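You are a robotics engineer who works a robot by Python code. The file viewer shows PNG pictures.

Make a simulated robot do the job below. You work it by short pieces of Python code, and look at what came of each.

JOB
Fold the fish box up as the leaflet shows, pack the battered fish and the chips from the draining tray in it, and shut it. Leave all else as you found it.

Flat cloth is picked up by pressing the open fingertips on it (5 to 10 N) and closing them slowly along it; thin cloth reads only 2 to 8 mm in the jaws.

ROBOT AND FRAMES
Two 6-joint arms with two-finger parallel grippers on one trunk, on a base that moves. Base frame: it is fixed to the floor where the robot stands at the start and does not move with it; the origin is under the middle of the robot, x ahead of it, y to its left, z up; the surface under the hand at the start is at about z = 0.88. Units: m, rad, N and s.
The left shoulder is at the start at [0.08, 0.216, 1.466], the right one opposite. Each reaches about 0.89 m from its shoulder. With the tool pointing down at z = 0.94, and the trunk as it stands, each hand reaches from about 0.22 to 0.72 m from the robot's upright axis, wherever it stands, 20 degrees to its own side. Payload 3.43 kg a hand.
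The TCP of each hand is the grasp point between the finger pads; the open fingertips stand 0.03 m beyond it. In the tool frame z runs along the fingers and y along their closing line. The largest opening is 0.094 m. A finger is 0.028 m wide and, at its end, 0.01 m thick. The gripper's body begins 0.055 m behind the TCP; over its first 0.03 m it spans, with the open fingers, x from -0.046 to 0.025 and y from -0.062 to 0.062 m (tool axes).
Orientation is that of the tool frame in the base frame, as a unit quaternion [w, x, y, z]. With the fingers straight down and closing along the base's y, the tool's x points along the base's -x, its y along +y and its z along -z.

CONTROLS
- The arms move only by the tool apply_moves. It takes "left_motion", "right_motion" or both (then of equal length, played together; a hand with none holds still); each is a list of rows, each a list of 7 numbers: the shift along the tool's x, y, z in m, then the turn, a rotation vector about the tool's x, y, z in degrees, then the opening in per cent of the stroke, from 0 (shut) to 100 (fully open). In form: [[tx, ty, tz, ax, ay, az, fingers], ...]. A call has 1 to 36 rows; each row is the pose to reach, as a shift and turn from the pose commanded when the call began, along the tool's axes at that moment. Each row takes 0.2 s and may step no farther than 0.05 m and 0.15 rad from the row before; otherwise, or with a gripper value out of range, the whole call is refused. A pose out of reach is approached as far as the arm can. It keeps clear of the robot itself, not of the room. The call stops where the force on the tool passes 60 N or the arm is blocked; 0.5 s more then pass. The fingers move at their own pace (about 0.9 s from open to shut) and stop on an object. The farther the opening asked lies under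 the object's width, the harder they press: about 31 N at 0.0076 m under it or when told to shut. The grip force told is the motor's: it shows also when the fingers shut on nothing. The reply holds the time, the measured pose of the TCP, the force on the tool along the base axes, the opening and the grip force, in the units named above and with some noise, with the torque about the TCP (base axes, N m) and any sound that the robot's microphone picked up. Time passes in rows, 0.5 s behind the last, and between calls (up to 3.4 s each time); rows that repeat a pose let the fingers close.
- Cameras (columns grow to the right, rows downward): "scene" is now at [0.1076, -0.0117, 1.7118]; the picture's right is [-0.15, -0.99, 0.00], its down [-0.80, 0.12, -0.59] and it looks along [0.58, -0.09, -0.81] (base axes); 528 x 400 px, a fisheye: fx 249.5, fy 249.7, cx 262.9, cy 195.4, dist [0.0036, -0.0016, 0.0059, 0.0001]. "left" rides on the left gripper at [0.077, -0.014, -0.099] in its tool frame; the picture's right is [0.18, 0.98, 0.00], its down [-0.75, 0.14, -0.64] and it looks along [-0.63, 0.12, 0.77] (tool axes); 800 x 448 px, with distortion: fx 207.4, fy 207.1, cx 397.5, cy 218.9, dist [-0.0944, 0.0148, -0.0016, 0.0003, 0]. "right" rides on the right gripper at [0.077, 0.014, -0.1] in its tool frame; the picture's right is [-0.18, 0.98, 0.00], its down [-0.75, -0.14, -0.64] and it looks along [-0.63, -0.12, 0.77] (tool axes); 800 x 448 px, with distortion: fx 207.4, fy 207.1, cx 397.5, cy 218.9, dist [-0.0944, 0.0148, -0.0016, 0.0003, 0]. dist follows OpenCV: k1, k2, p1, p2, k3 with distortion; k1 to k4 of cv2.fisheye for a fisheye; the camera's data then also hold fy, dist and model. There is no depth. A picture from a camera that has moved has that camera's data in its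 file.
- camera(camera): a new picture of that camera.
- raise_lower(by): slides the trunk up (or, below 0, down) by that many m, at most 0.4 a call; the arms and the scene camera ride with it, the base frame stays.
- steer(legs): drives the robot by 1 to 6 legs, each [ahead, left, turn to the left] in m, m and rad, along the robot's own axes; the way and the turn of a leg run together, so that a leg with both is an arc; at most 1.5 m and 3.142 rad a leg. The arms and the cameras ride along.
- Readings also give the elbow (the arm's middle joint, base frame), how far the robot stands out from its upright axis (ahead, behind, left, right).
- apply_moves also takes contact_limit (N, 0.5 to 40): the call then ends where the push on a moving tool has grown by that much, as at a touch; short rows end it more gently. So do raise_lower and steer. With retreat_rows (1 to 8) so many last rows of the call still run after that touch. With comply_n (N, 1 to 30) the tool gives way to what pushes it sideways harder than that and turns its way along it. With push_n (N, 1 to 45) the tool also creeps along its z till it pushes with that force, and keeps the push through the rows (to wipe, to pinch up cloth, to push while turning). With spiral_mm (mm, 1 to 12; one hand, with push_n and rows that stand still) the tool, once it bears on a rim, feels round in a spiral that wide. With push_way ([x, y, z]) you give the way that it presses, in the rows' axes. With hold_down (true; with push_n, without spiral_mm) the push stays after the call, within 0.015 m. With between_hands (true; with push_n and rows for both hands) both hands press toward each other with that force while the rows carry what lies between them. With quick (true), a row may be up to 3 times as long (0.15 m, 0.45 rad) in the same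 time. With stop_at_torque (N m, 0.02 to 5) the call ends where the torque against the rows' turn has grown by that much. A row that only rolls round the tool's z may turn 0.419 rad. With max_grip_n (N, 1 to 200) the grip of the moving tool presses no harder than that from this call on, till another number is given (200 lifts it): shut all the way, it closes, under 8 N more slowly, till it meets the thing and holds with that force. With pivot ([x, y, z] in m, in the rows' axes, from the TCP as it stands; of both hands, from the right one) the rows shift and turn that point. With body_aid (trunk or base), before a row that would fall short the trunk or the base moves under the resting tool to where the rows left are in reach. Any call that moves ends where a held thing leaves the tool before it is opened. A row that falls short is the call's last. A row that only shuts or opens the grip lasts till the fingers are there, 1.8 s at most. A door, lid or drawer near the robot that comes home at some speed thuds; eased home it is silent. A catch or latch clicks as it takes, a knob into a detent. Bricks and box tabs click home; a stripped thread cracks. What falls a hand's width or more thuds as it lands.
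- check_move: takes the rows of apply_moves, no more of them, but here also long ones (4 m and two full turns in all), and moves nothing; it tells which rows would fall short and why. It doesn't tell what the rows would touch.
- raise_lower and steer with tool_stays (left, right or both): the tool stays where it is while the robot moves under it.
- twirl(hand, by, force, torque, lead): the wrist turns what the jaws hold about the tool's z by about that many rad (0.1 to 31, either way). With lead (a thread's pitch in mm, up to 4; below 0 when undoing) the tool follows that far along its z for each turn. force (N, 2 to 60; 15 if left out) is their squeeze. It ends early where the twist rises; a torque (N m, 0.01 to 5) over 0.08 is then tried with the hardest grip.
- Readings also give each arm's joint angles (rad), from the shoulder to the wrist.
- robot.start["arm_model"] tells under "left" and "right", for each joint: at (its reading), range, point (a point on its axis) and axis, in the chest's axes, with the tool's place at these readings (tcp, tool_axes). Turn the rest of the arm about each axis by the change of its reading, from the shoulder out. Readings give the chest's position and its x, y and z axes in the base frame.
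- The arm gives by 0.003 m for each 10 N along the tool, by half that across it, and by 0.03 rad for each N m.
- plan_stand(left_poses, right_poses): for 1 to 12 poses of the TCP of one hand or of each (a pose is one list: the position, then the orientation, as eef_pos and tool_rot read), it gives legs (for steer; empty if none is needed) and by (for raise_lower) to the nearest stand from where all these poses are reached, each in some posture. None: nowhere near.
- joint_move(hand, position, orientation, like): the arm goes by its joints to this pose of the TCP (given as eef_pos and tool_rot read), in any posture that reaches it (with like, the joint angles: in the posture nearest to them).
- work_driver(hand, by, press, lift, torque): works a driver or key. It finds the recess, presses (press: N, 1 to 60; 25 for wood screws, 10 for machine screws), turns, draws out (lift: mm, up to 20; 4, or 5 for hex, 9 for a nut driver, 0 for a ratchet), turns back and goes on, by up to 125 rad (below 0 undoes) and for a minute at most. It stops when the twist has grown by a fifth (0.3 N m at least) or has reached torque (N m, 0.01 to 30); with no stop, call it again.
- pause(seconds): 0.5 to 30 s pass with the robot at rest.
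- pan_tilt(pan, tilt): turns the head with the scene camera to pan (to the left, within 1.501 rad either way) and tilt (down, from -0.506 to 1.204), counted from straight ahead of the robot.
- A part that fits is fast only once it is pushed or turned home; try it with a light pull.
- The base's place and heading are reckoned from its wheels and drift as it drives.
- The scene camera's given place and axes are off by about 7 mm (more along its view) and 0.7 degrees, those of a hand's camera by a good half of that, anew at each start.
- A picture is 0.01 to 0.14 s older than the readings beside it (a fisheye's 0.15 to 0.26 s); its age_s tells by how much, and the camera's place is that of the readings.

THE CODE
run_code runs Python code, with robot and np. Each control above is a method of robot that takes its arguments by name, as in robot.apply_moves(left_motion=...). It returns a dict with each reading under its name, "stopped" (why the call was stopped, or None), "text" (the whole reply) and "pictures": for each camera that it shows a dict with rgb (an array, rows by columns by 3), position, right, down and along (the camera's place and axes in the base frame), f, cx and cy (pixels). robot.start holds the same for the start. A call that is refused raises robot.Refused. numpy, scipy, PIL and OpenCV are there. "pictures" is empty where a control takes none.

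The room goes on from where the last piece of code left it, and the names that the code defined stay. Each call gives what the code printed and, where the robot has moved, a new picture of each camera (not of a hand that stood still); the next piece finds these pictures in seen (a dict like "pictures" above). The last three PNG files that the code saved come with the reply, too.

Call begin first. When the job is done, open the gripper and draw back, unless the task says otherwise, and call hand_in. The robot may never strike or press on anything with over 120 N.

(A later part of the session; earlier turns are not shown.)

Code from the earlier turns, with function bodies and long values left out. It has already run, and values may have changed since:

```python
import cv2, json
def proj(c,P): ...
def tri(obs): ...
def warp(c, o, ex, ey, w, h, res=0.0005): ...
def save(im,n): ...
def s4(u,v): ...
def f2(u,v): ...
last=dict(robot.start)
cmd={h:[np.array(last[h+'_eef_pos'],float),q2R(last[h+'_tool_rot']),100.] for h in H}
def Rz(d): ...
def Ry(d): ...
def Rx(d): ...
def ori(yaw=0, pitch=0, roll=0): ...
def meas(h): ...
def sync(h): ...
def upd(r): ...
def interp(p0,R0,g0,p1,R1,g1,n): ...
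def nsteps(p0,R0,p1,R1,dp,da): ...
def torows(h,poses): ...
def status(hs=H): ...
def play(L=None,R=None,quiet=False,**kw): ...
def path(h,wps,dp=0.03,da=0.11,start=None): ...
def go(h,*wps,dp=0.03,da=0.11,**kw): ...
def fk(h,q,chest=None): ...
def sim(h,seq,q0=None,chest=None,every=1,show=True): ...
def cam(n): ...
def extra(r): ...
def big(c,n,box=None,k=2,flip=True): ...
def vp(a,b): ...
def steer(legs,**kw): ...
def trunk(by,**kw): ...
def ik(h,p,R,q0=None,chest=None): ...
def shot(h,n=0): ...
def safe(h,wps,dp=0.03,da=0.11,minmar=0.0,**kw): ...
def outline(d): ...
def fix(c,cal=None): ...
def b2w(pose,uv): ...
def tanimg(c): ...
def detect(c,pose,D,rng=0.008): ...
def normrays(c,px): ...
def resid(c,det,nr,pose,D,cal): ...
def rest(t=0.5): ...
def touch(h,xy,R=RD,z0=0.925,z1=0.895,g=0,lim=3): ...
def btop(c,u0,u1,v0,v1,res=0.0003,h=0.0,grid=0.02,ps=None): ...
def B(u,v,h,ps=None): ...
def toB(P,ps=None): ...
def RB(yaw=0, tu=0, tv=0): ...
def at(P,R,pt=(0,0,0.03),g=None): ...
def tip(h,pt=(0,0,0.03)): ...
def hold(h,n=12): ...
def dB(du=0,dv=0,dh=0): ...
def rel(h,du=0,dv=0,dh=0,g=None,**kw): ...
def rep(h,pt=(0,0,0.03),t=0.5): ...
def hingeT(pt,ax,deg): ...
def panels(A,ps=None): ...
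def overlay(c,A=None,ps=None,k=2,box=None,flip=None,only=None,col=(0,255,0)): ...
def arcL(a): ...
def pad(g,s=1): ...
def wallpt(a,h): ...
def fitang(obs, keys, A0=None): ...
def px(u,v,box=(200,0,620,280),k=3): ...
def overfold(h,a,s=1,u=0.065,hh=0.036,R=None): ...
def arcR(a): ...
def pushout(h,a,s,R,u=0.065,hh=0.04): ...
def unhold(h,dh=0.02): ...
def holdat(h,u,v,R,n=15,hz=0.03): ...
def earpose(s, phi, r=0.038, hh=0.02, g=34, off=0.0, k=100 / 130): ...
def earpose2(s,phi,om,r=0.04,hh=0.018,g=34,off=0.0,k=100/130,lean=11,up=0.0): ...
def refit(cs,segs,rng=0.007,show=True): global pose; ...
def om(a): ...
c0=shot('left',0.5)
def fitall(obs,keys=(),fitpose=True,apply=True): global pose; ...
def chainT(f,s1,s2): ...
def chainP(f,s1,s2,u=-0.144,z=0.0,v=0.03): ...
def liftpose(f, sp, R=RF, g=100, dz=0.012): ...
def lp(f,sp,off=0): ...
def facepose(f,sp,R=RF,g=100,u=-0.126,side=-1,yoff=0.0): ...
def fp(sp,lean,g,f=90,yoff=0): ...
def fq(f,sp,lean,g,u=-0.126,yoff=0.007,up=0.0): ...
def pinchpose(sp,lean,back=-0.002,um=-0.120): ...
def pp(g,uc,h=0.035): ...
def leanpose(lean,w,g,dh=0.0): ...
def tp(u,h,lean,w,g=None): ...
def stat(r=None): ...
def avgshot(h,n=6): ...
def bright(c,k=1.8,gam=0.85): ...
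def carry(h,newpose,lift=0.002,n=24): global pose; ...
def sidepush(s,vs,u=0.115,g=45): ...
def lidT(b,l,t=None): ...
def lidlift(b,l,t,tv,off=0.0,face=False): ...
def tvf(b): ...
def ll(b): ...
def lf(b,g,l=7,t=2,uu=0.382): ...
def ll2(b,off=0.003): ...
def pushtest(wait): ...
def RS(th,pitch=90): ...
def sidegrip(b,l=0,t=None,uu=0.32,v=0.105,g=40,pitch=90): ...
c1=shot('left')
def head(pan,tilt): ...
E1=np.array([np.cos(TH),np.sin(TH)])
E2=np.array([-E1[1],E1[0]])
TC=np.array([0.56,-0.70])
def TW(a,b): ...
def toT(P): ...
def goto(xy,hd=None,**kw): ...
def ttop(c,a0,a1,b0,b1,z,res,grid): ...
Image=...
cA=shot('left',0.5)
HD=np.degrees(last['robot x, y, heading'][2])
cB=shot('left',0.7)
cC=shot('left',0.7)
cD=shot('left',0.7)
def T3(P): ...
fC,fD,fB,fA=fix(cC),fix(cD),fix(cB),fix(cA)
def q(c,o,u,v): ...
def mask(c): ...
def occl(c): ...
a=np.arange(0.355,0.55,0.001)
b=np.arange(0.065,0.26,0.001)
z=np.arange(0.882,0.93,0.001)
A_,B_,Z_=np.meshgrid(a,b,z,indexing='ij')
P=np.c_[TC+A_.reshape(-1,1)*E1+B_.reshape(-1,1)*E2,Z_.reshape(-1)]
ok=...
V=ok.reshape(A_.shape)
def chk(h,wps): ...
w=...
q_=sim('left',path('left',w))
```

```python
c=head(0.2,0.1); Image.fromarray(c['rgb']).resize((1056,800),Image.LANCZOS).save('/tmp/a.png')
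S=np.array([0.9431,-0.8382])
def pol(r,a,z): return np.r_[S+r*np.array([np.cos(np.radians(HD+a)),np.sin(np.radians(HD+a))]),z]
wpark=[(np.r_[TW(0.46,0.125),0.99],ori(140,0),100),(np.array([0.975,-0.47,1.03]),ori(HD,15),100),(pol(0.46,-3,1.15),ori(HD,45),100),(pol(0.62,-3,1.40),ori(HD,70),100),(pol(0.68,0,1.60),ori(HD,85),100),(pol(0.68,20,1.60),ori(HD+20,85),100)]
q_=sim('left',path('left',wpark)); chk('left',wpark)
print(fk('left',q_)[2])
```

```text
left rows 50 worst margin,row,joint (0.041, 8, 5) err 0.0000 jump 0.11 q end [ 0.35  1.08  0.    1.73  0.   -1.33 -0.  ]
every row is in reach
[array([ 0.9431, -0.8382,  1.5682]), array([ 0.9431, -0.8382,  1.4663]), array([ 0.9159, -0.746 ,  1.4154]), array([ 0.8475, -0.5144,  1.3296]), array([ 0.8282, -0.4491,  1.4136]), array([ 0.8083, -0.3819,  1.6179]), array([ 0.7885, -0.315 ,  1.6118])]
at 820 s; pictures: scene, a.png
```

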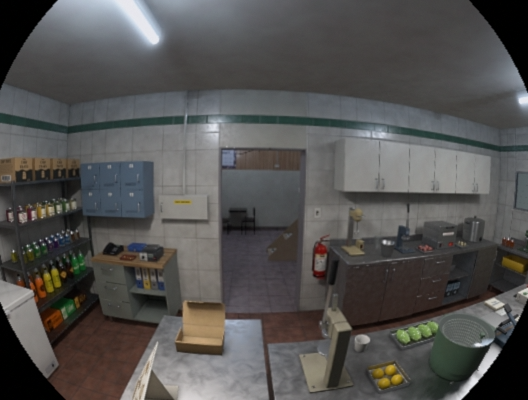

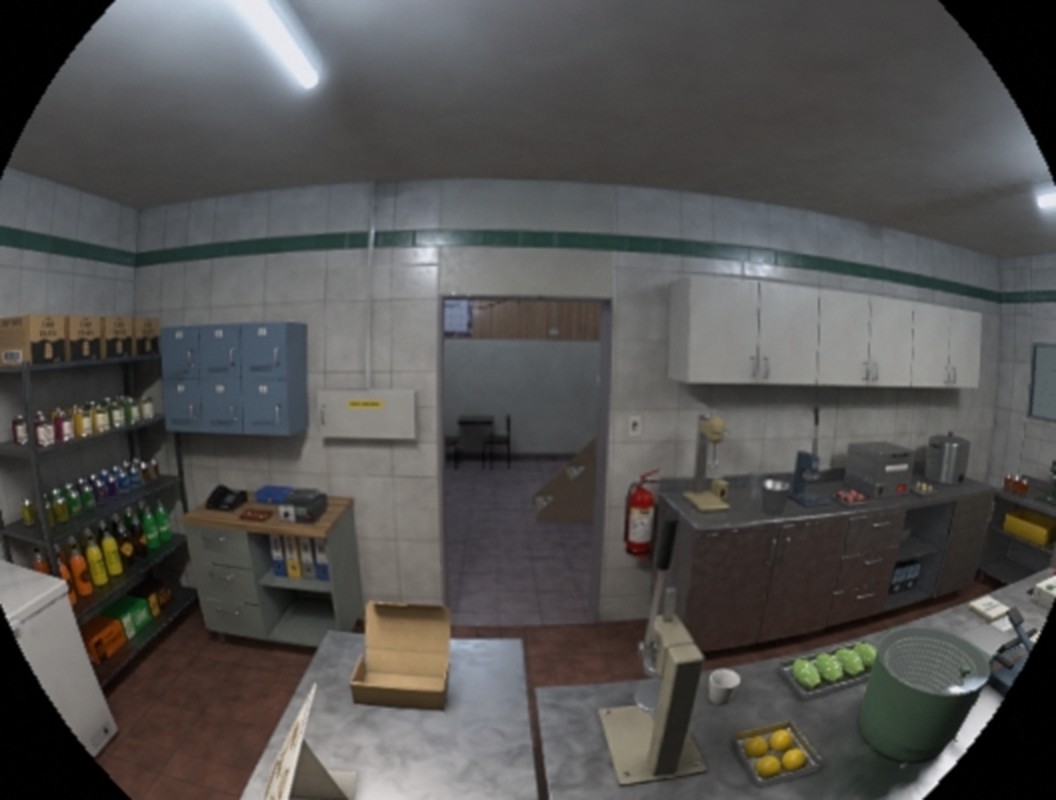

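```python
head(0.25,0.98)
wpark[-1]=(pol(0.68,32,1.60),ori(HD+32,85),100)
safe('left',wpark,dp=0.04)
print(last['left_elbow'])
w=[(np.r_[TW(0.80,0.05),1.06],ori(120,25),92),(np.r_[TW(0.62,0.10),1.0],ori(160,5),92),(np.r_[TW(0.428,0.117),0.985],ori(193.2,0),92)]
q_=sim('right',path('right',w)); chk('right',w); print(np.round(fk('right',q_)[2],3))
```

```text
left p [ 0.6197 -0.2365  1.6003] err mm [0.6 3.9 0.3] deg 0.5 F [0.5, 0.2, -0.1] w 0.0939 gf 0.1
[0.7814, -0.5402, 1.335]
right rows 21 worst margin,row,joint (0.153, 13, 5) err 0.0000 jump 0.13 q end [-0.91  0.64  0.    1.02  0.   -1.66 -0.96]
every row is in reach
[[ 1.373 -0.864  1.568]
 [ 1.373 -0.864  1.466]
 [ 1.325 -0.821  1.379]
 [ 1.189 -0.701  1.198]
 [ 1.111 -0.631  1.17 ]
 [ 0.95  -0.488  1.19 ]
 [ 0.95  -0.488  1.12 ]]
at 833 s; pictures: scene, left
```

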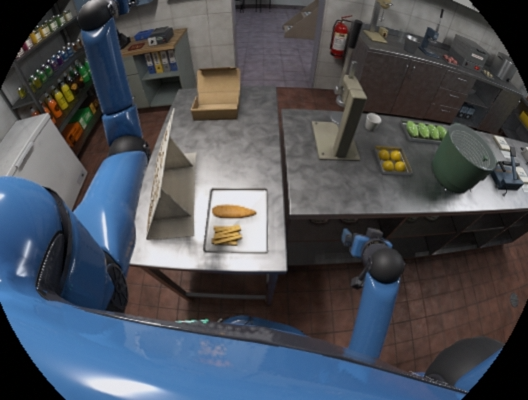

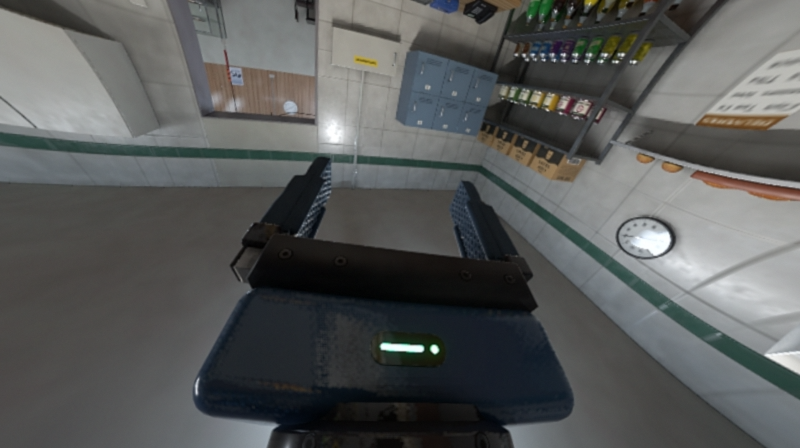

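```python
safe('right',w)
cE=shot('right',0.7)
Image.fromarray(ttop(cE,0.34,0.56,0.03,0.25,0.90,0.00025,0.02)).save('/tmp/a.png')
print(T3(meas('right')[0]))
```

```text
right p [ 0.9507 -0.4876  0.9854] err mm [0.7 0.8 0.4] deg 0.2 F [0.1, 0.5, 0.8] w 0.0869 gf 0.1
[0.4293 0.1176 0.9853]
at 838 s; pictures: scene, right, a.png
```

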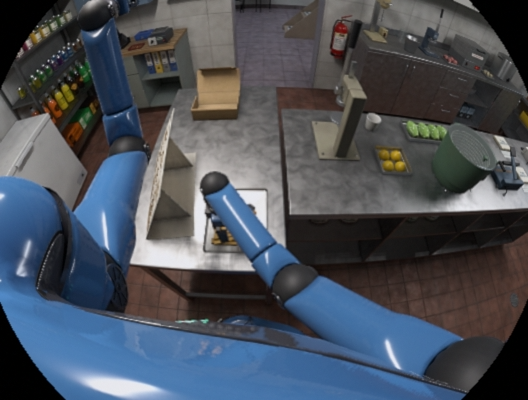

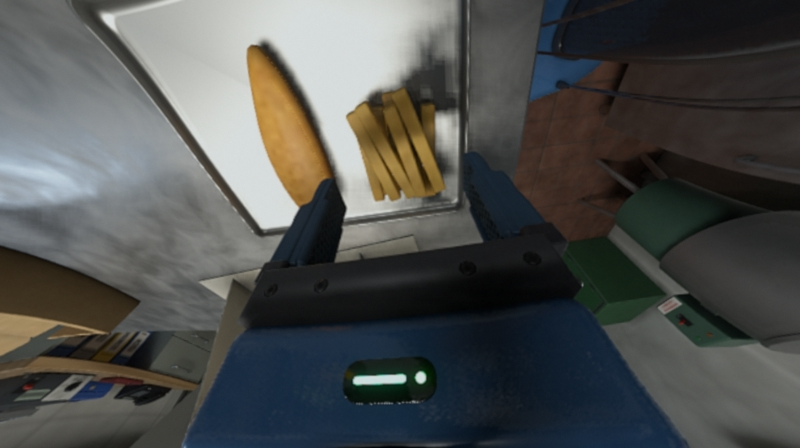

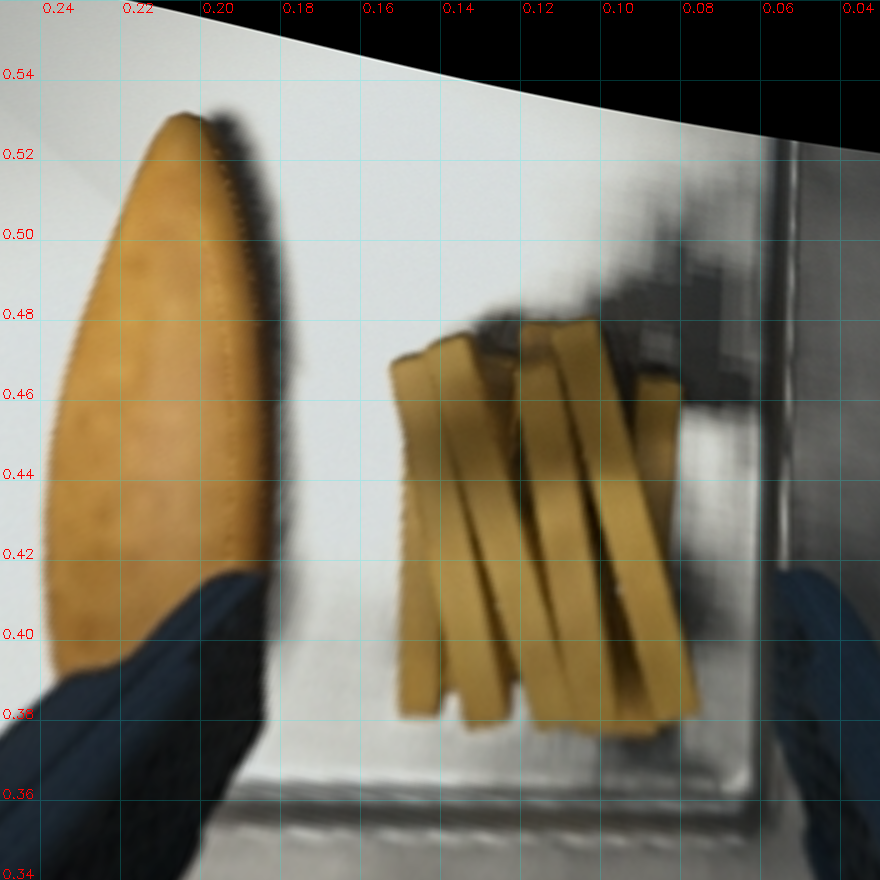

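```python
Rc=ori(192.0,0); pc=TW(0.427,0.1165)
safe('right',[(np.r_[pc,0.955],Rc,89)]); rest(0.5)
r=safe('right',[(np.r_[pc,0.9175],Rc,89)],dp=0.005,contact_limit=4)
cF=shot('right',0.5); print(T3(meas('right')[0]),last['right_force'])
big(cF,'/tmp/a.png',(230,40,590,300),3,False)
```

```text
right p [ 0.9505 -0.4897  0.9552] err mm [ 1.4 -0.6  0.2] deg 0.2 F [0.4, -0.2, 0.9] w 0.0839 gf 0.1
  right p [ 0.9494 -0.4896  0.917 ] err mm [ 0.3 -0.5 -0.5] deg 0.2 F [0.0, -1.2, 0.3] w 0.0839 gf 0.1
[0.4273 0.1157 0.917 ] [0.0, -0.4, -0.1]
at 842 s; pictures: scene, right, a.png
```

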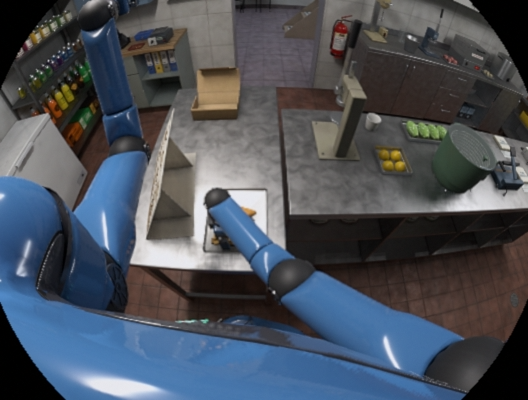

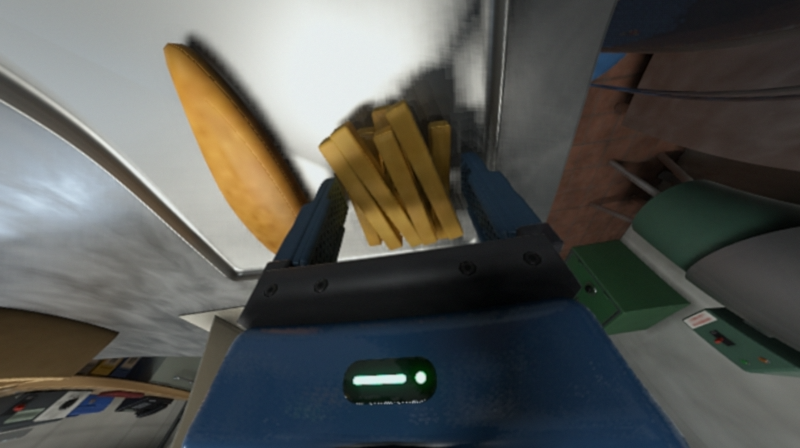

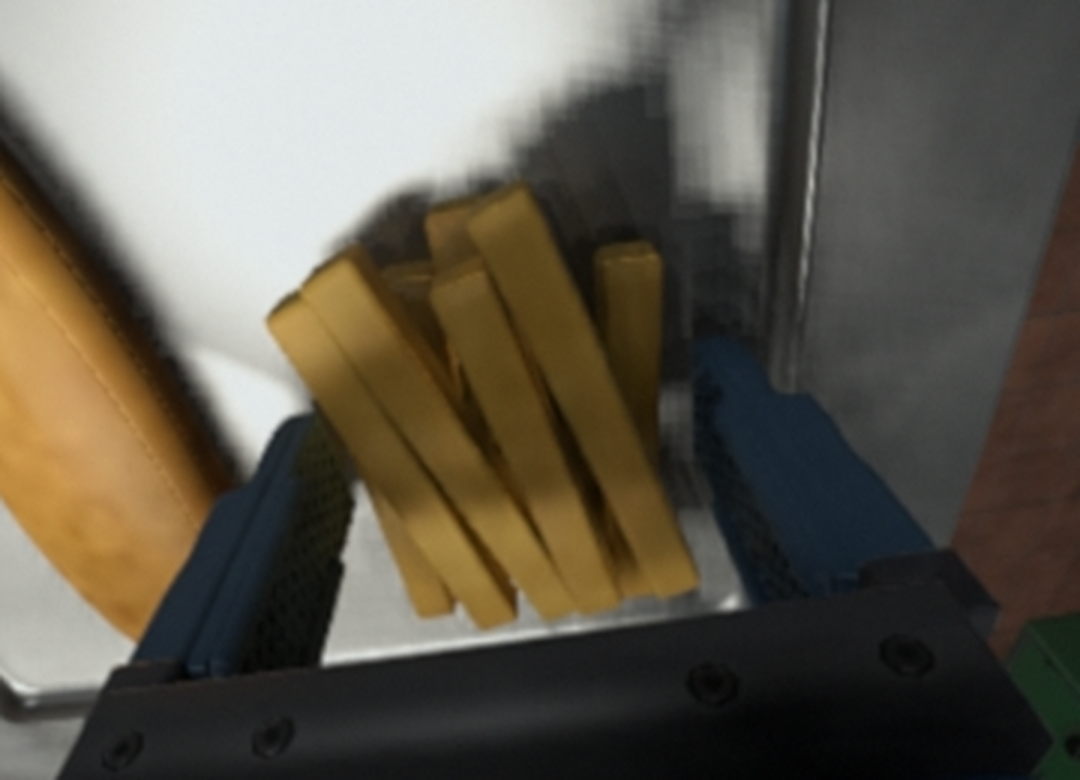

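```python
p,R,_=cmd['right']
r=play(R=[(p,R,0)]*3,max_grip_n=8)
rest(1.0); print(last['right_width'],last['right_finger_force'],last['right_mean force'])
c0=shot('right',0.3)
r=go('right',(p+[0,0,0.012],R,0),dp=0.003)
rest(1.5); print(last['right_width'],last['right_finger_force'],last['right_mean force'])
c1=shot('right',0.3)
big(c0,'/tmp/a.png',(230,40,590,300),3,False);big(c1,'/tmp/b.png',(230,40,590,300),3,False)
```

```text
right p [ 0.9497 -0.4898  0.917 ] err mm [ 0.6 -0.7 -0.5] deg 0.1 F [-0.5, 0.4, 1.0] w 0.0712 gf 6.5
0.0713 5.8 [-0.18, 0.87, 1.25]
Traceback (most recent call last):
  File "code106", line 4, in <module>
    c0=shot('right',0.3)
  File "code14", line 3, in shot
    if n: upd(robot.pause(seconds=n))
              ~~~~~~~~~~~^^^^^^^^^^^
Refused: 0.3 is not a number from 0.5 to 30
at 845 s; pictures: scene, right
```

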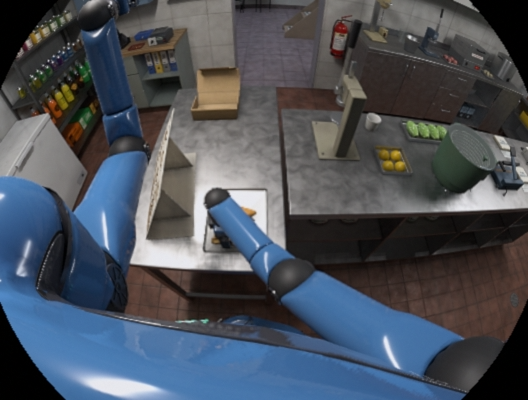

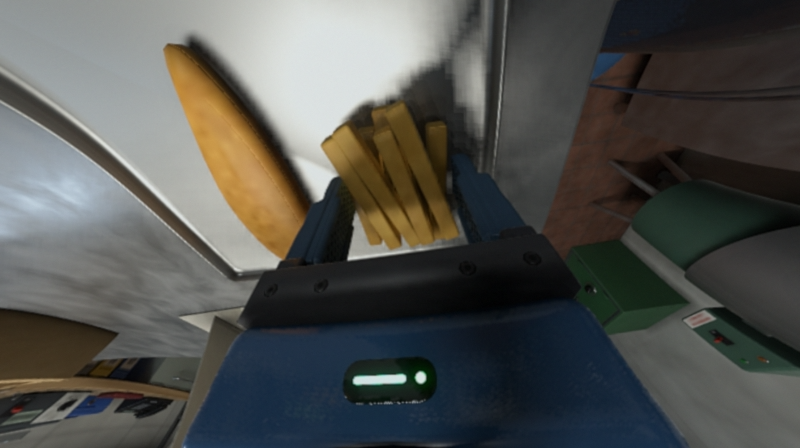

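```python
c0=shot('right',0.5)
r=go('right',(p+[0,0,0.012],R,0),dp=0.003)
rest(1.5); print(last['right_width'],last['right_finger_force'],last['right_mean force'])
c1=shot('right',0.5)
big(c0,'/tmp/a.png',(230,40,590,300),3,False);big(c1,'/tmp/b.png',(230,40,590,300),3,False)
```

```text
right p [ 0.9495 -0.489   0.9289] err mm [ 0.4  0.1 -0.6] deg 0.1 F [0.1, 0.6, -0.5] w 0.0712 gf 6.0
0.0712 6.6 [0.03, -0.12, -0.94]
at 849 s; pictures: scene, right, a.png, b.png
```

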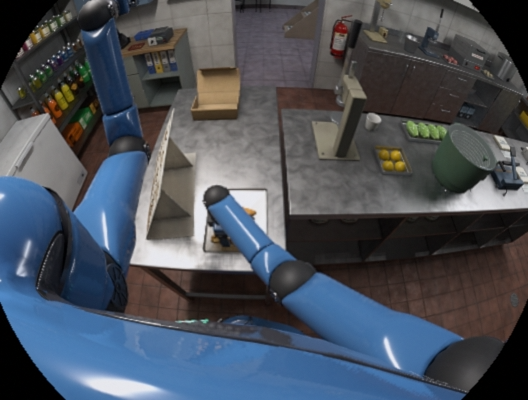

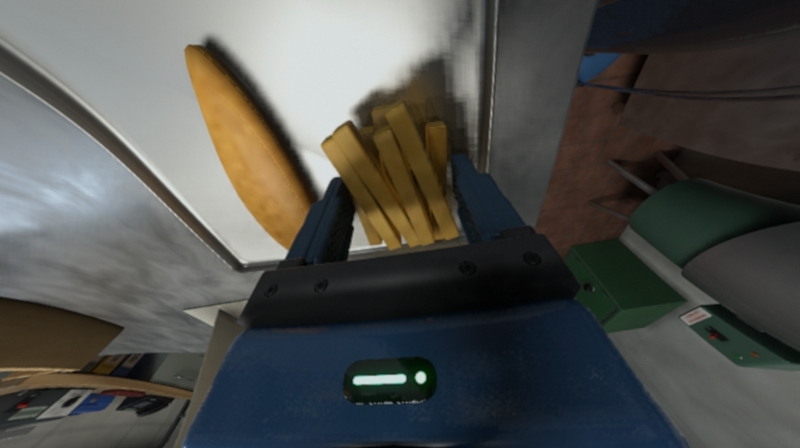

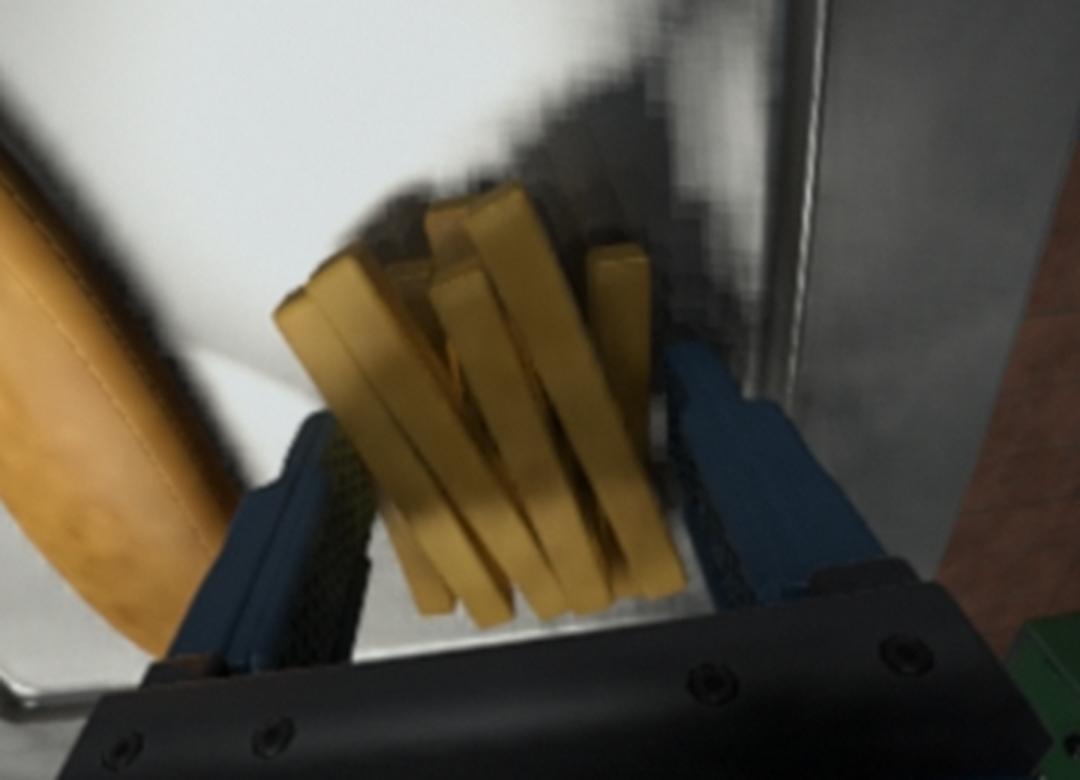

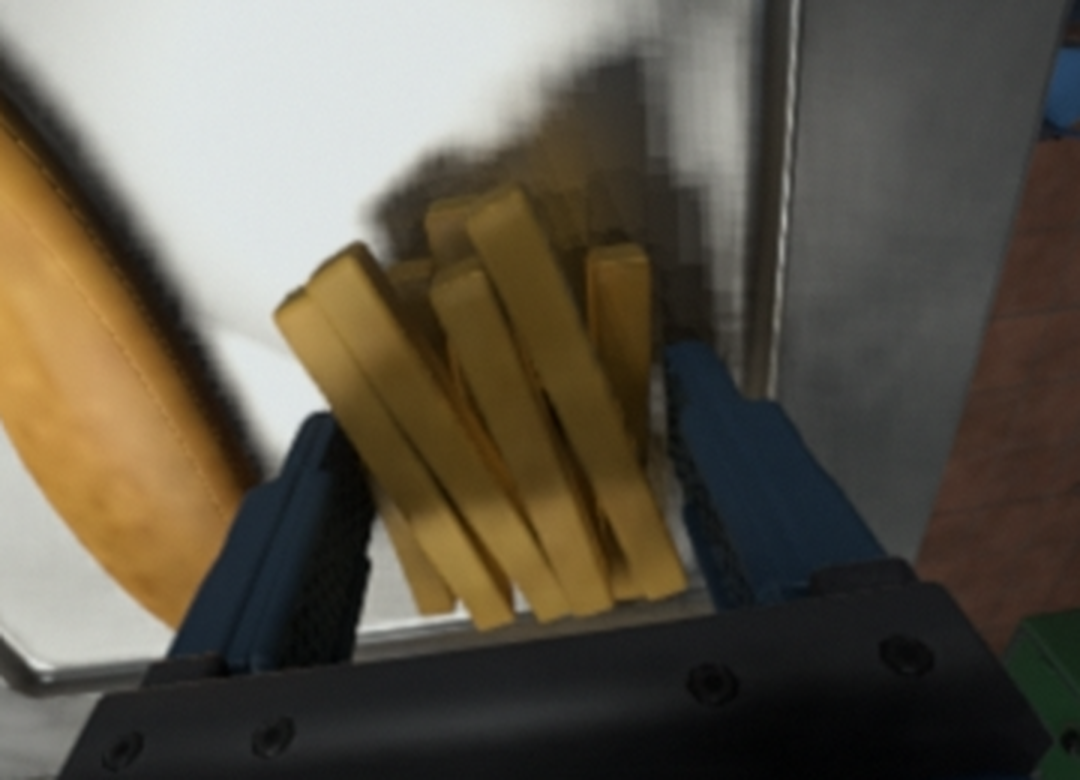

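```python
bx0,by0,bh0=last['robot x, y, heading']
def RW(a,l,z):
    x,y,h=last['robot x, y, heading']; return np.array([x+a*np.cos(h)-l*np.sin(h),y+a*np.sin(h)+l*np.cos(h),z])
w=[(p+[0,0,0.075],R,0),(np.r_[TW(0.62,0.10),1.0],ori(160,3),0),(np.r_[TW(0.78,0.05),1.02],ori(120,10),0),(RW(0.44,-0.21,1.03),ori(HD,15),0)]
sim('right',path('right',w)); chk('right',w)
safe('right',w,dp=0.02,da=0.08)
rest(1.0); print(last['right_width'],last['right_finger_force'],last['right_mean force'])
```

```text
right rows 23 worst margin,row,joint (0.112, 13, 5) err 0.0000 jump 0.12 q end [-0.02 -0.07  0.    2.16 -0.   -1.83  0.02]
every row is in reach
  right p [ 1.3895 -0.5068  1.0304] err mm [-0.9 -1.7  0.4] deg 0.2 F [-0.1, -0.2, 0.1] w 0.0712 gf 6.5
0.0712 6.2 [-0.06, -0.1, -0.97]
at 856 s; pictures: scene, right
```

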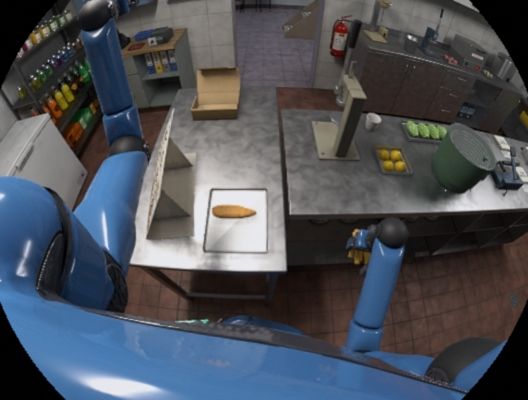

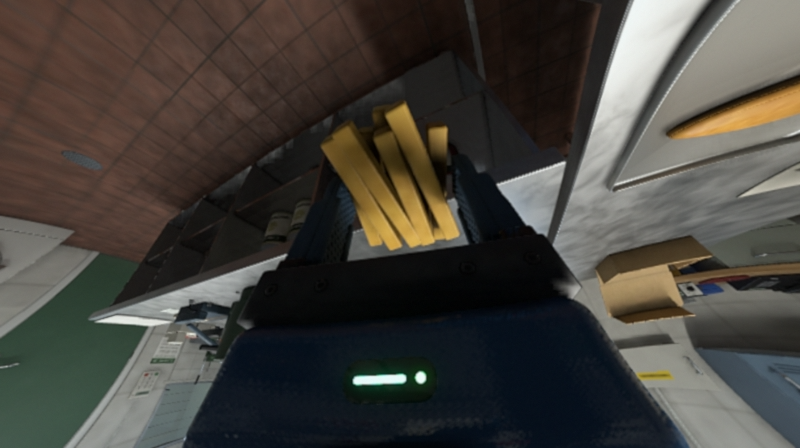

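```python
pf=TW(0.437,0.213)
w=[(pol(0.68,-3,1.60),ori(HD,85),100),(pol(0.62,-4,1.40),ori(HD,70),100),(pol(0.50,-5,1.15),ori(HD,40),90),(np.r_[TW(0.46,0.21),1.03],ori(HD,12),90),(np.r_[TW(0.45,0.213),0.99],ori(140,2),90),(np.r_[pf,0.975],ori(192,0),88)]
sim('left',path('left',w)); chk('left',w)
safe('left',w,dp=0.035)
cG=shot('left',0.7)
Image.fromarray(ttop(cG,0.34,0.56,0.10,0.32,0.898,0.00025,0.02)).save('/tmp/a.png')
print(T3(meas('left')[0]))
```

```text
left rows 54 worst margin,row,joint (0.126, 44, 5) err 0.0000 jump 0.10 q end [ 0.07  0.26  0.    1.59 -0.   -1.86  1.77]
every row is in reach
  left p [ 0.9363 -0.3929  0.9741] err mm [-0.5 -0.1 -0.9] deg 0.2 F [0.1, 0.2, 0.2] w 0.0831 gf 0.1
[0.4364 0.2133 0.9746]
at 868 s; pictures: scene, left, a.png
```

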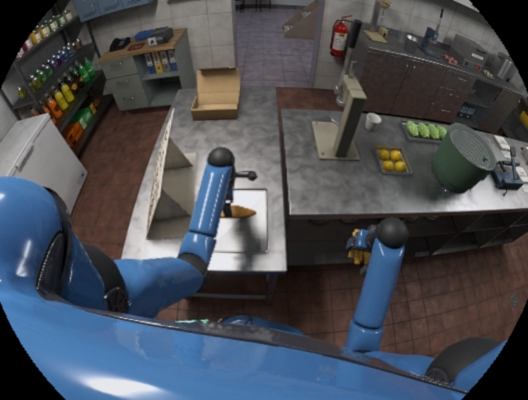

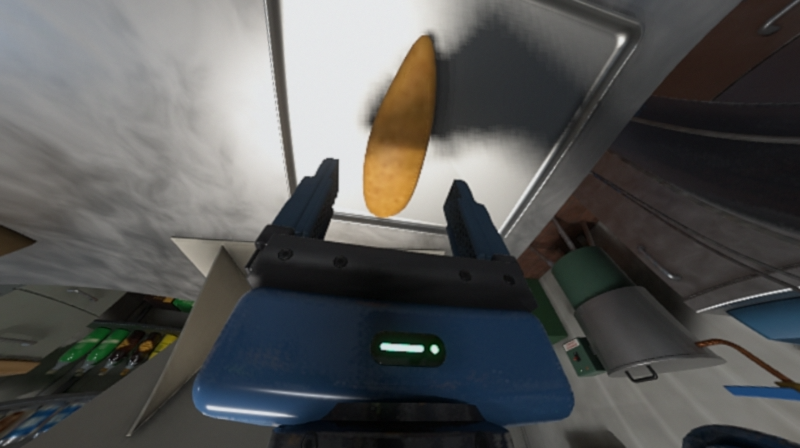

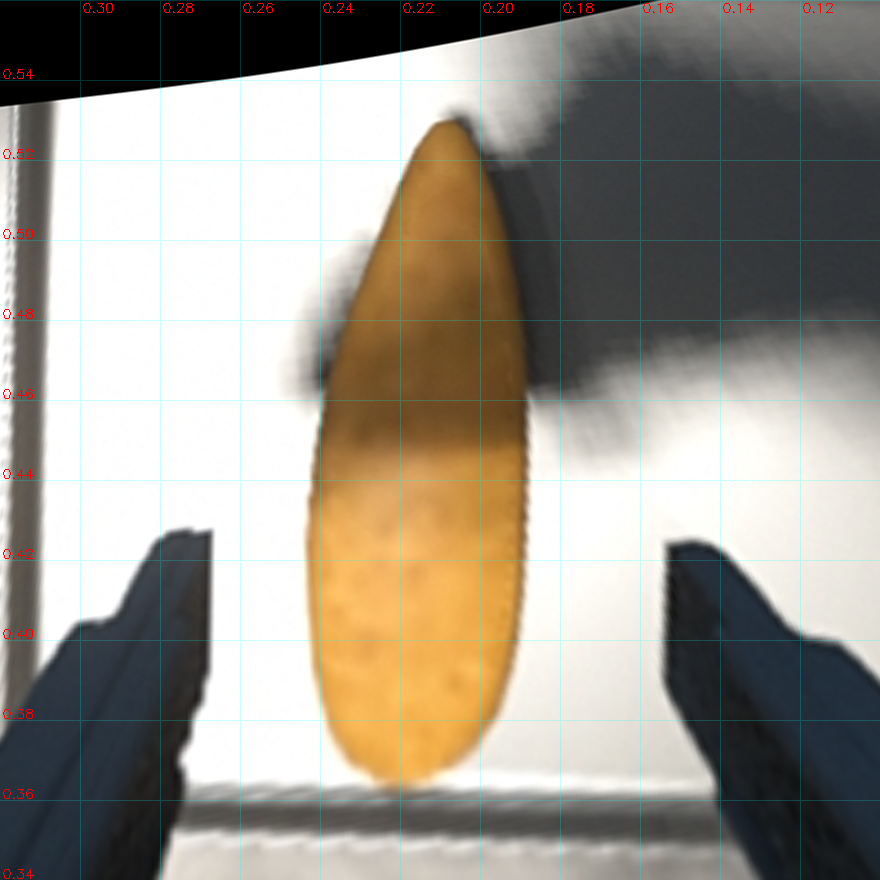

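```python
Rf=ori(189.6,0); pf=TW(0.440,0.2152)
safe('left',[(np.r_[pf,0.955],Rf,80)]); rest(0.5)
r=safe('left',[(np.r_[pf,0.9165],Rf,80)],dp=0.005,contact_limit=4)
c0=shot('left',1.0); print(T3(meas('left')[0]),last['left_mean force'])
if not r['stopped']:
    p,R,_=cmd['left']
    r=play(L=[(p,R,0)]*3,max_grip_n=8)
    c1=shot('left',1.0); print(last['left_width'],last['left_finger_force'],last['left_mean force'])
    r=go('left',(p+[0,0,0.012],R,0),dp=0.003)
    c2=shot('left',1.5); print(last['left_width'],last['left_finger_force'],last['left_mean force'])
    for c,n in ((c0,'a'),(c1,'b'),(c2,'c')): big(c,f'/tmp/{n}.png',(230,0,590,300),2.5,False)
```

```text
left p [ 0.9396 -0.3895  0.9533] err mm [ 0.4  0.5 -1.7] deg 0.2 F [0.1, -0.2, 0.1] w 0.075 gf 0.0
  > stopped in row 6 (left hand): the force on the tool changed by as much as was asked; the commanded pose now lies on the row's line, as far along as the tool got
STOPPED stopped in row 6 (left hand): the force on the tool changed by as much as was asked; the commanded pose now lies on the row's line, as far along as the tool got
  left p [ 0.9398 -0.3889  0.9332] err mm [0. 0. 0.] deg 0.0 F [1.3, 0.1, 0.4] w 0.075 gf 0.0
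[0.4407 0.2159 0.9334] [0.15, 0.01, 0.25]
at 872 s; pictures: scene, left
```

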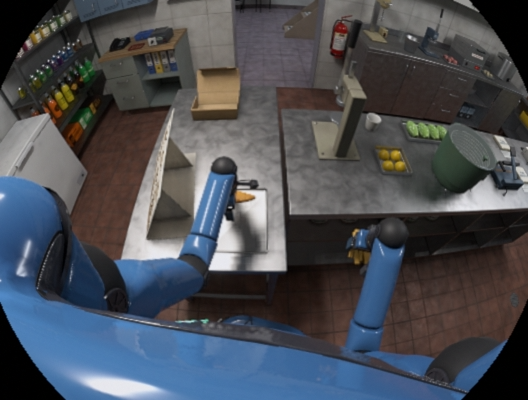

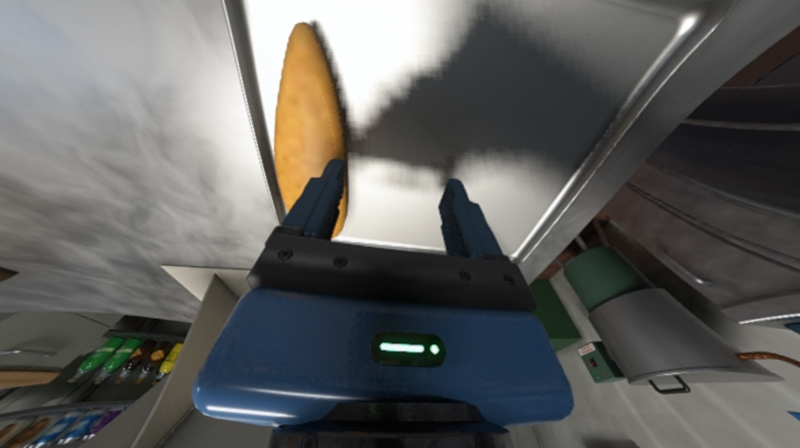

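```python
print(r['text'])
Image.fromarray(ttop(c0,0.34,0.56,0.12,0.34,0.898,0.00025,0.02)).save('/tmp/a.png')
big(c0,'/tmp/b.png',(200,0,560,300),3,False)
if 'left' in r['pictures']: 
    cc=dict(r['pictures']['left']); big(cc,'/tmp/c.png',(200,0,560,300),3,False)
```

```text
clock: 870.8
left_eef_pos: [0.9398, -0.3889, 0.9332]
left_tool_rot: [0.0, 0.996, 0.085, -0.001]
left_force: [1.3, 0.1, 0.4]
left_ft_torque: [0.02, 0.02, 0.01]
left_width: 0.075
left_finger_force: 0.0
left_joint angles: [0.066, 0.26, 0.0, 1.464, -0.002, -1.728, 1.733]
left_elbow: [0.9434, -0.7103, 1.1248]
right_eef_pos: [1.3899, -0.5047, 1.0297]
right_tool_rot: [0.093, -0.679, 0.723, 0.089]
right_force: [0.1, -0.6, -0.4]
right_ft_torque: [0.05, -0.01, -0.02]
right_width: 0.0712
right_finger_force: 5.8
right_joint angles: [-0.014, -0.068, 0.0, 2.157, -0.005, -1.829, 0.016]
right_elbow: [1.3751, -0.8498, 1.1034]
left joints allow a turn about the tool's z of: [4.712, -1.222]
trunk travel left (down, up): [-0.799, 0.041]
robot x, y, heading: [1.1536, -0.9312, 1.509]
stands out: [0.582, 0.408, 0.351, 0.373]
chest position: [1.1531, -0.9297, 1.4676]
chest axes: [[0.0604, 0.9982, -0.0007], [-0.9982, 0.0604, -0.0001], [0.0, 0.0007, 1.0]]
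head pan, tilt: [0.25, 0.977]
stopped in row 6 (left hand): the force on the tool changed by as much as was asked; the commanded pose now lies on the row's line, as far along as the tool got
at 872 s; pictures: a.png, b.png
```

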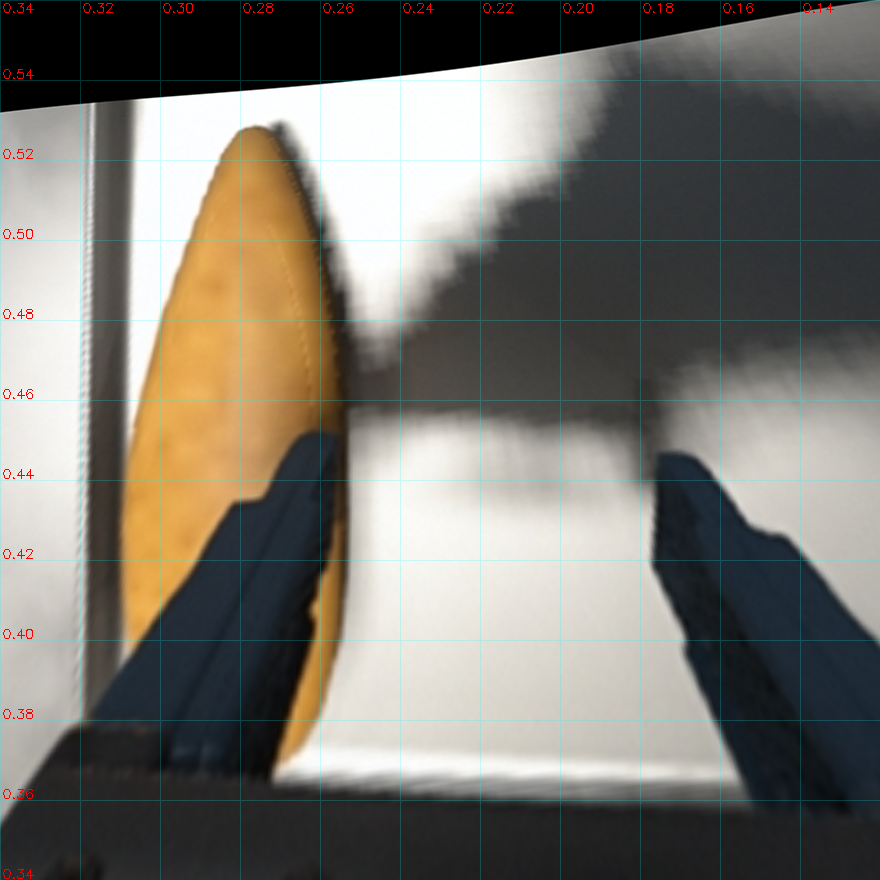

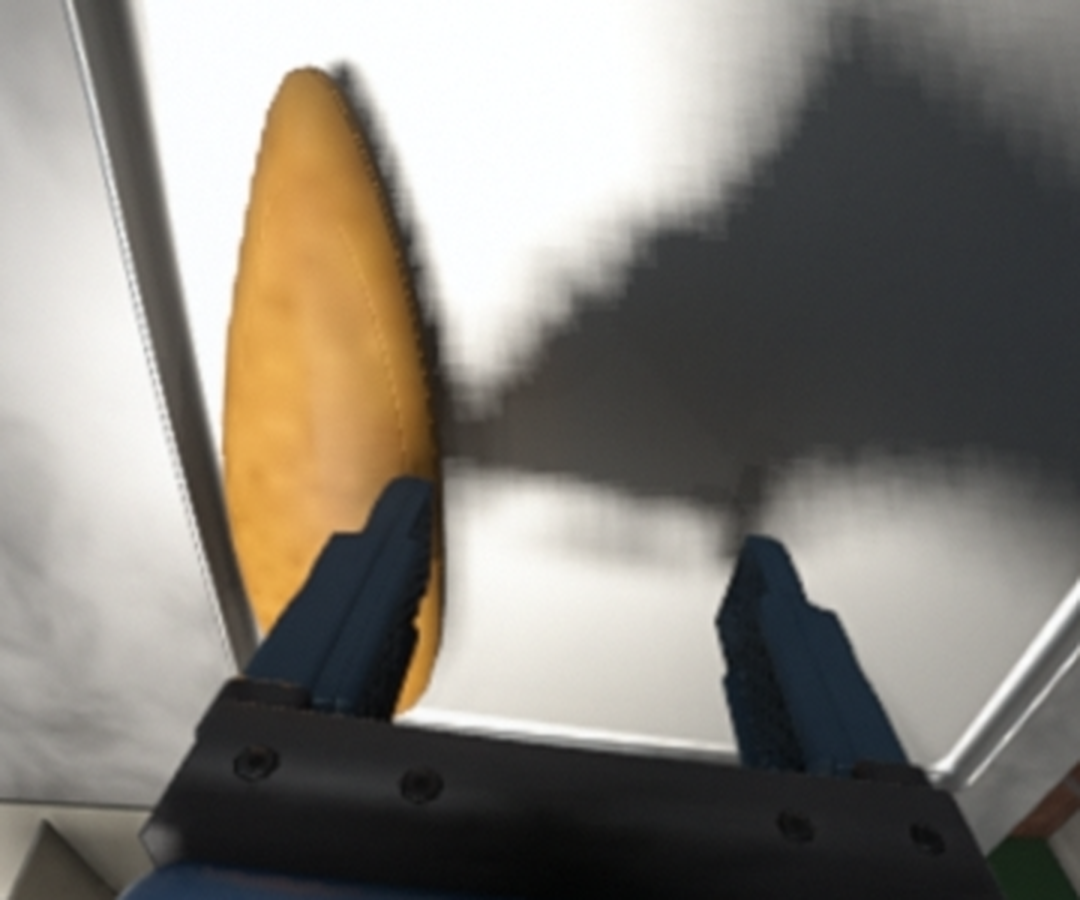

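```python
p,R,_=cmd['left']
safe('left',[(np.r_[p[:2],0.975],R,80),(np.r_[TW(0.44,0.29),0.975],R,80)],dp=0.015)
cG=shot('left',0.7)
Image.fromarray(ttop(cG,0.34,0.56,0.16,0.38,0.898,0.00025,0.02)).save('/tmp/a.png')
print(T3(meas('left')[0]))
```

```text
left p [ 0.9221 -0.3176  0.9759] err mm [-0.1 -0.4  0.9] deg 0.2 F [0.0, 0.5, -0.4] w 0.075 gf 0.0
[0.4401 0.2897 0.9763]
at 874 s; pictures: scene, left, a.png
```

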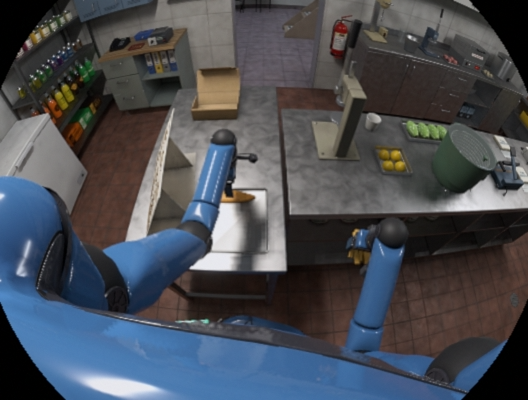

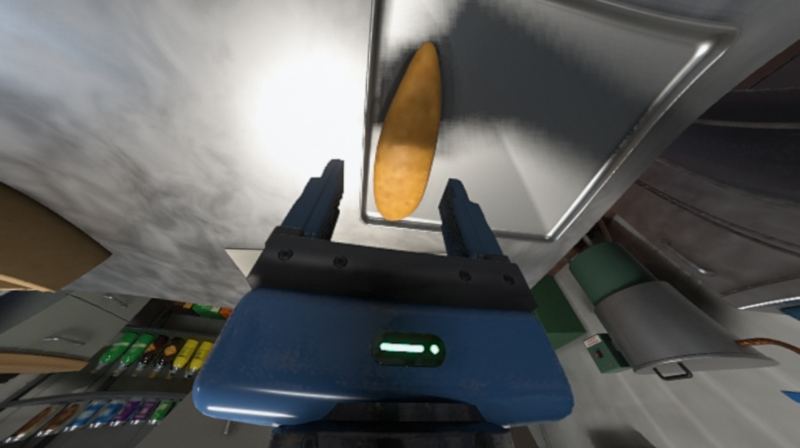

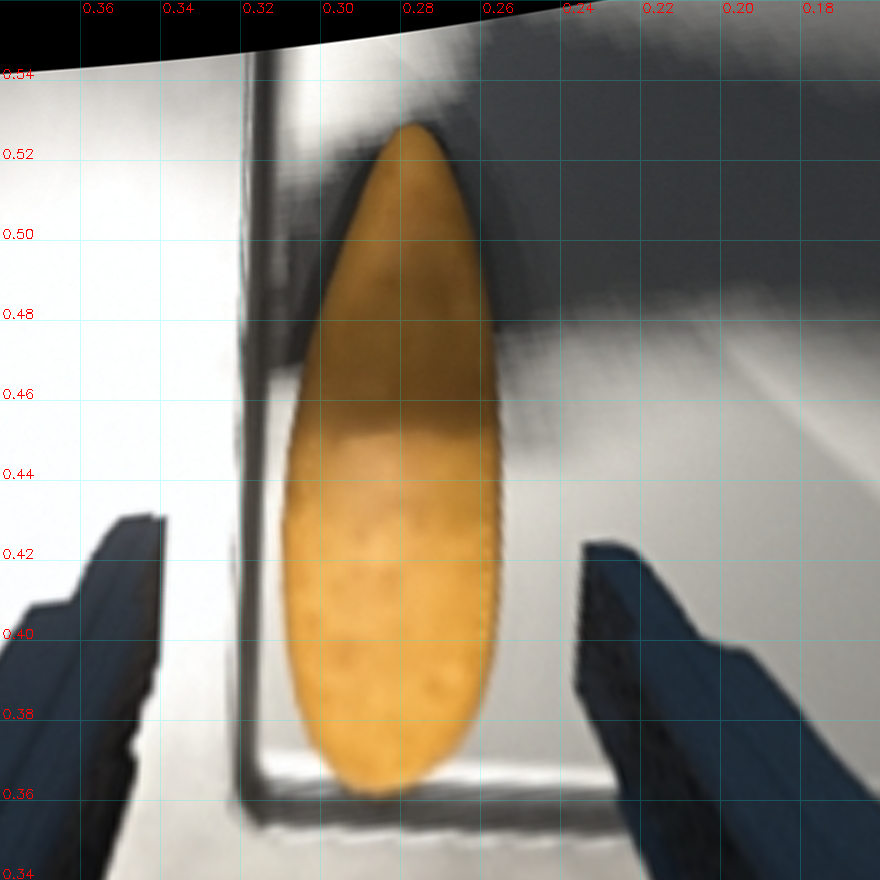

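```python
pf=TW(0.44,0.2815)
safe('left',[(np.r_[pf,0.96],Rf,22)],dp=0.015); rest(1.0)
r=safe('left',[(np.r_[pf,0.93],Rf,22)],dp=0.002,contact_limit=2)
rest(1.0); print(T3(meas('left')[0]),last['left_mean force'])
c0=shot('left',0.5); big(c0,'/tmp/a.png',(200,0,560,300),3,False)
```

```text
left p [ 0.9251 -0.3259  0.9607] err mm [ 1.  -0.4  0.7] deg 0.4 F [0.6, 0.6, 0.4] w 0.0203 gf 0.1
  > stopped in row 15 (left hand): the force on the tool changed by as much as was asked; the commanded pose now lies on the row's line, as far along as the tool got
STOPPED stopped in row 15 (left hand): the force on the tool changed by as much as was asked; the commanded pose now lies on the row's line, as far along as the tool got
  left p [ 0.9245 -0.3249  0.9338] err mm [0. 0. 0.] deg 0.0 F [0.1, 0.5, 0.5] w 0.0203 gf 0.0
[0.4404 0.2816 0.9341] [-0.22, -0.22, -0.08]
at 881 s; pictures: scene, left, a.png
```

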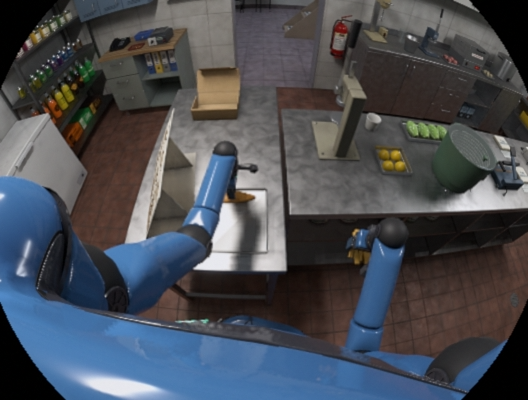

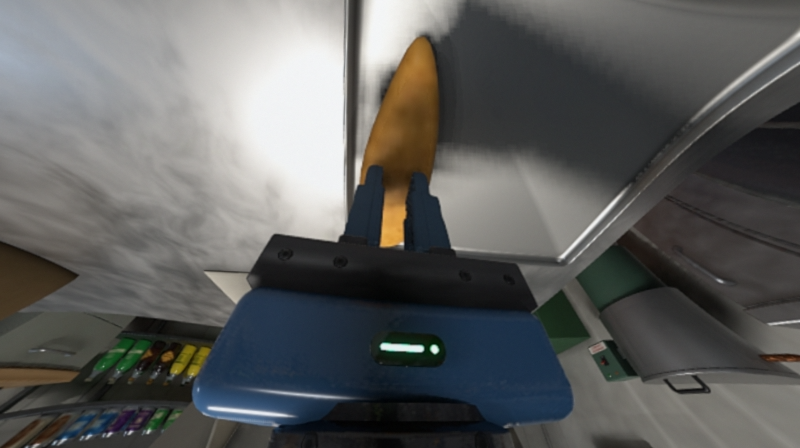

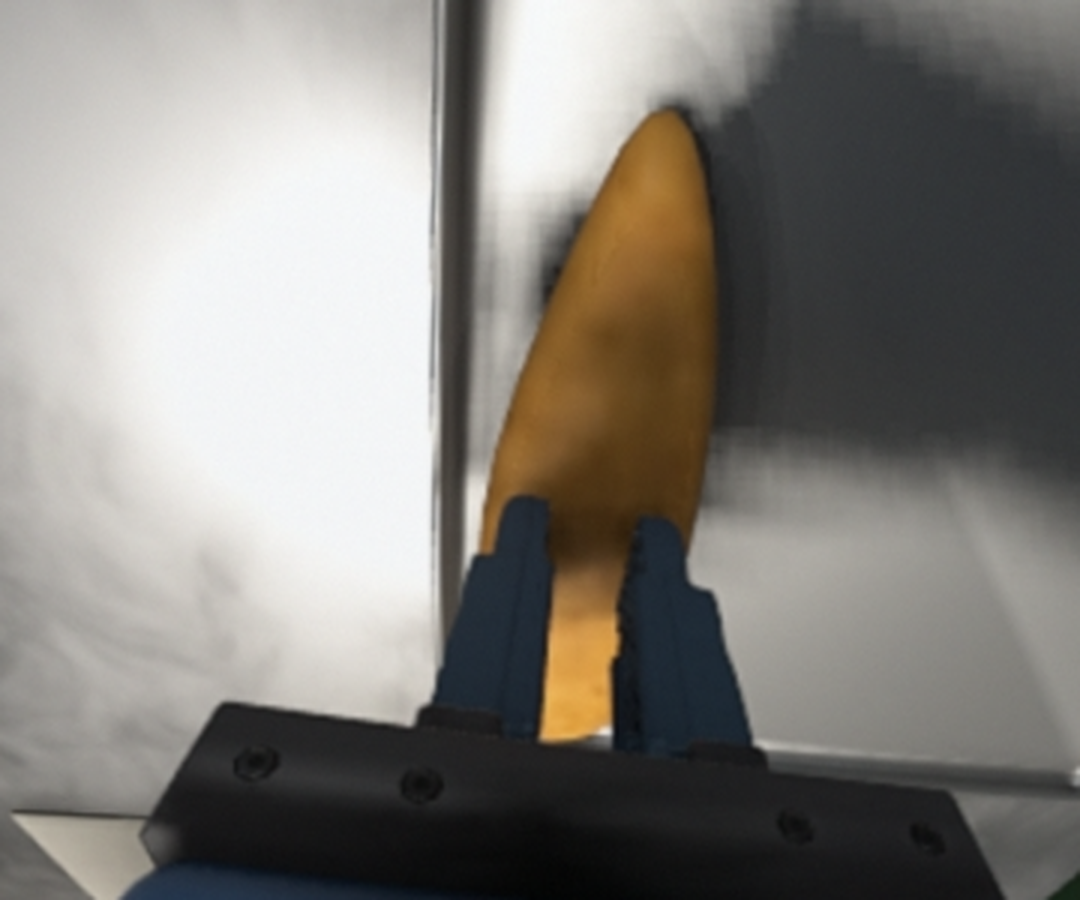

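```python
p,R,g=cmd['left']
d=-0.03*np.r_[E2,0]
seq=[(p,R,g)]*5+path('left',[(p+d,R,g)],dp=0.003)
r=play(L=seq,push_n=2.5)
rest(0.7); print(T3(meas('left')[0]),last['left_mean force'])
c0=shot('left',0.5); Image.fromarray(ttop(c0,0.34,0.56,0.16,0.38,0.898,0.00025,0.02)).save('/tmp/a.png')
```

```text
left p [ 0.9319 -0.3533  0.9329] err mm [0. 0. 0.] deg 0.0 F [-0.2, 1.2, 2.6] w 0.0205 gf 1.1
[0.4412 0.2526 0.9329] [-0.44, 1.53, 3.2]
at 886 s; pictures: scene, left, a.png
```

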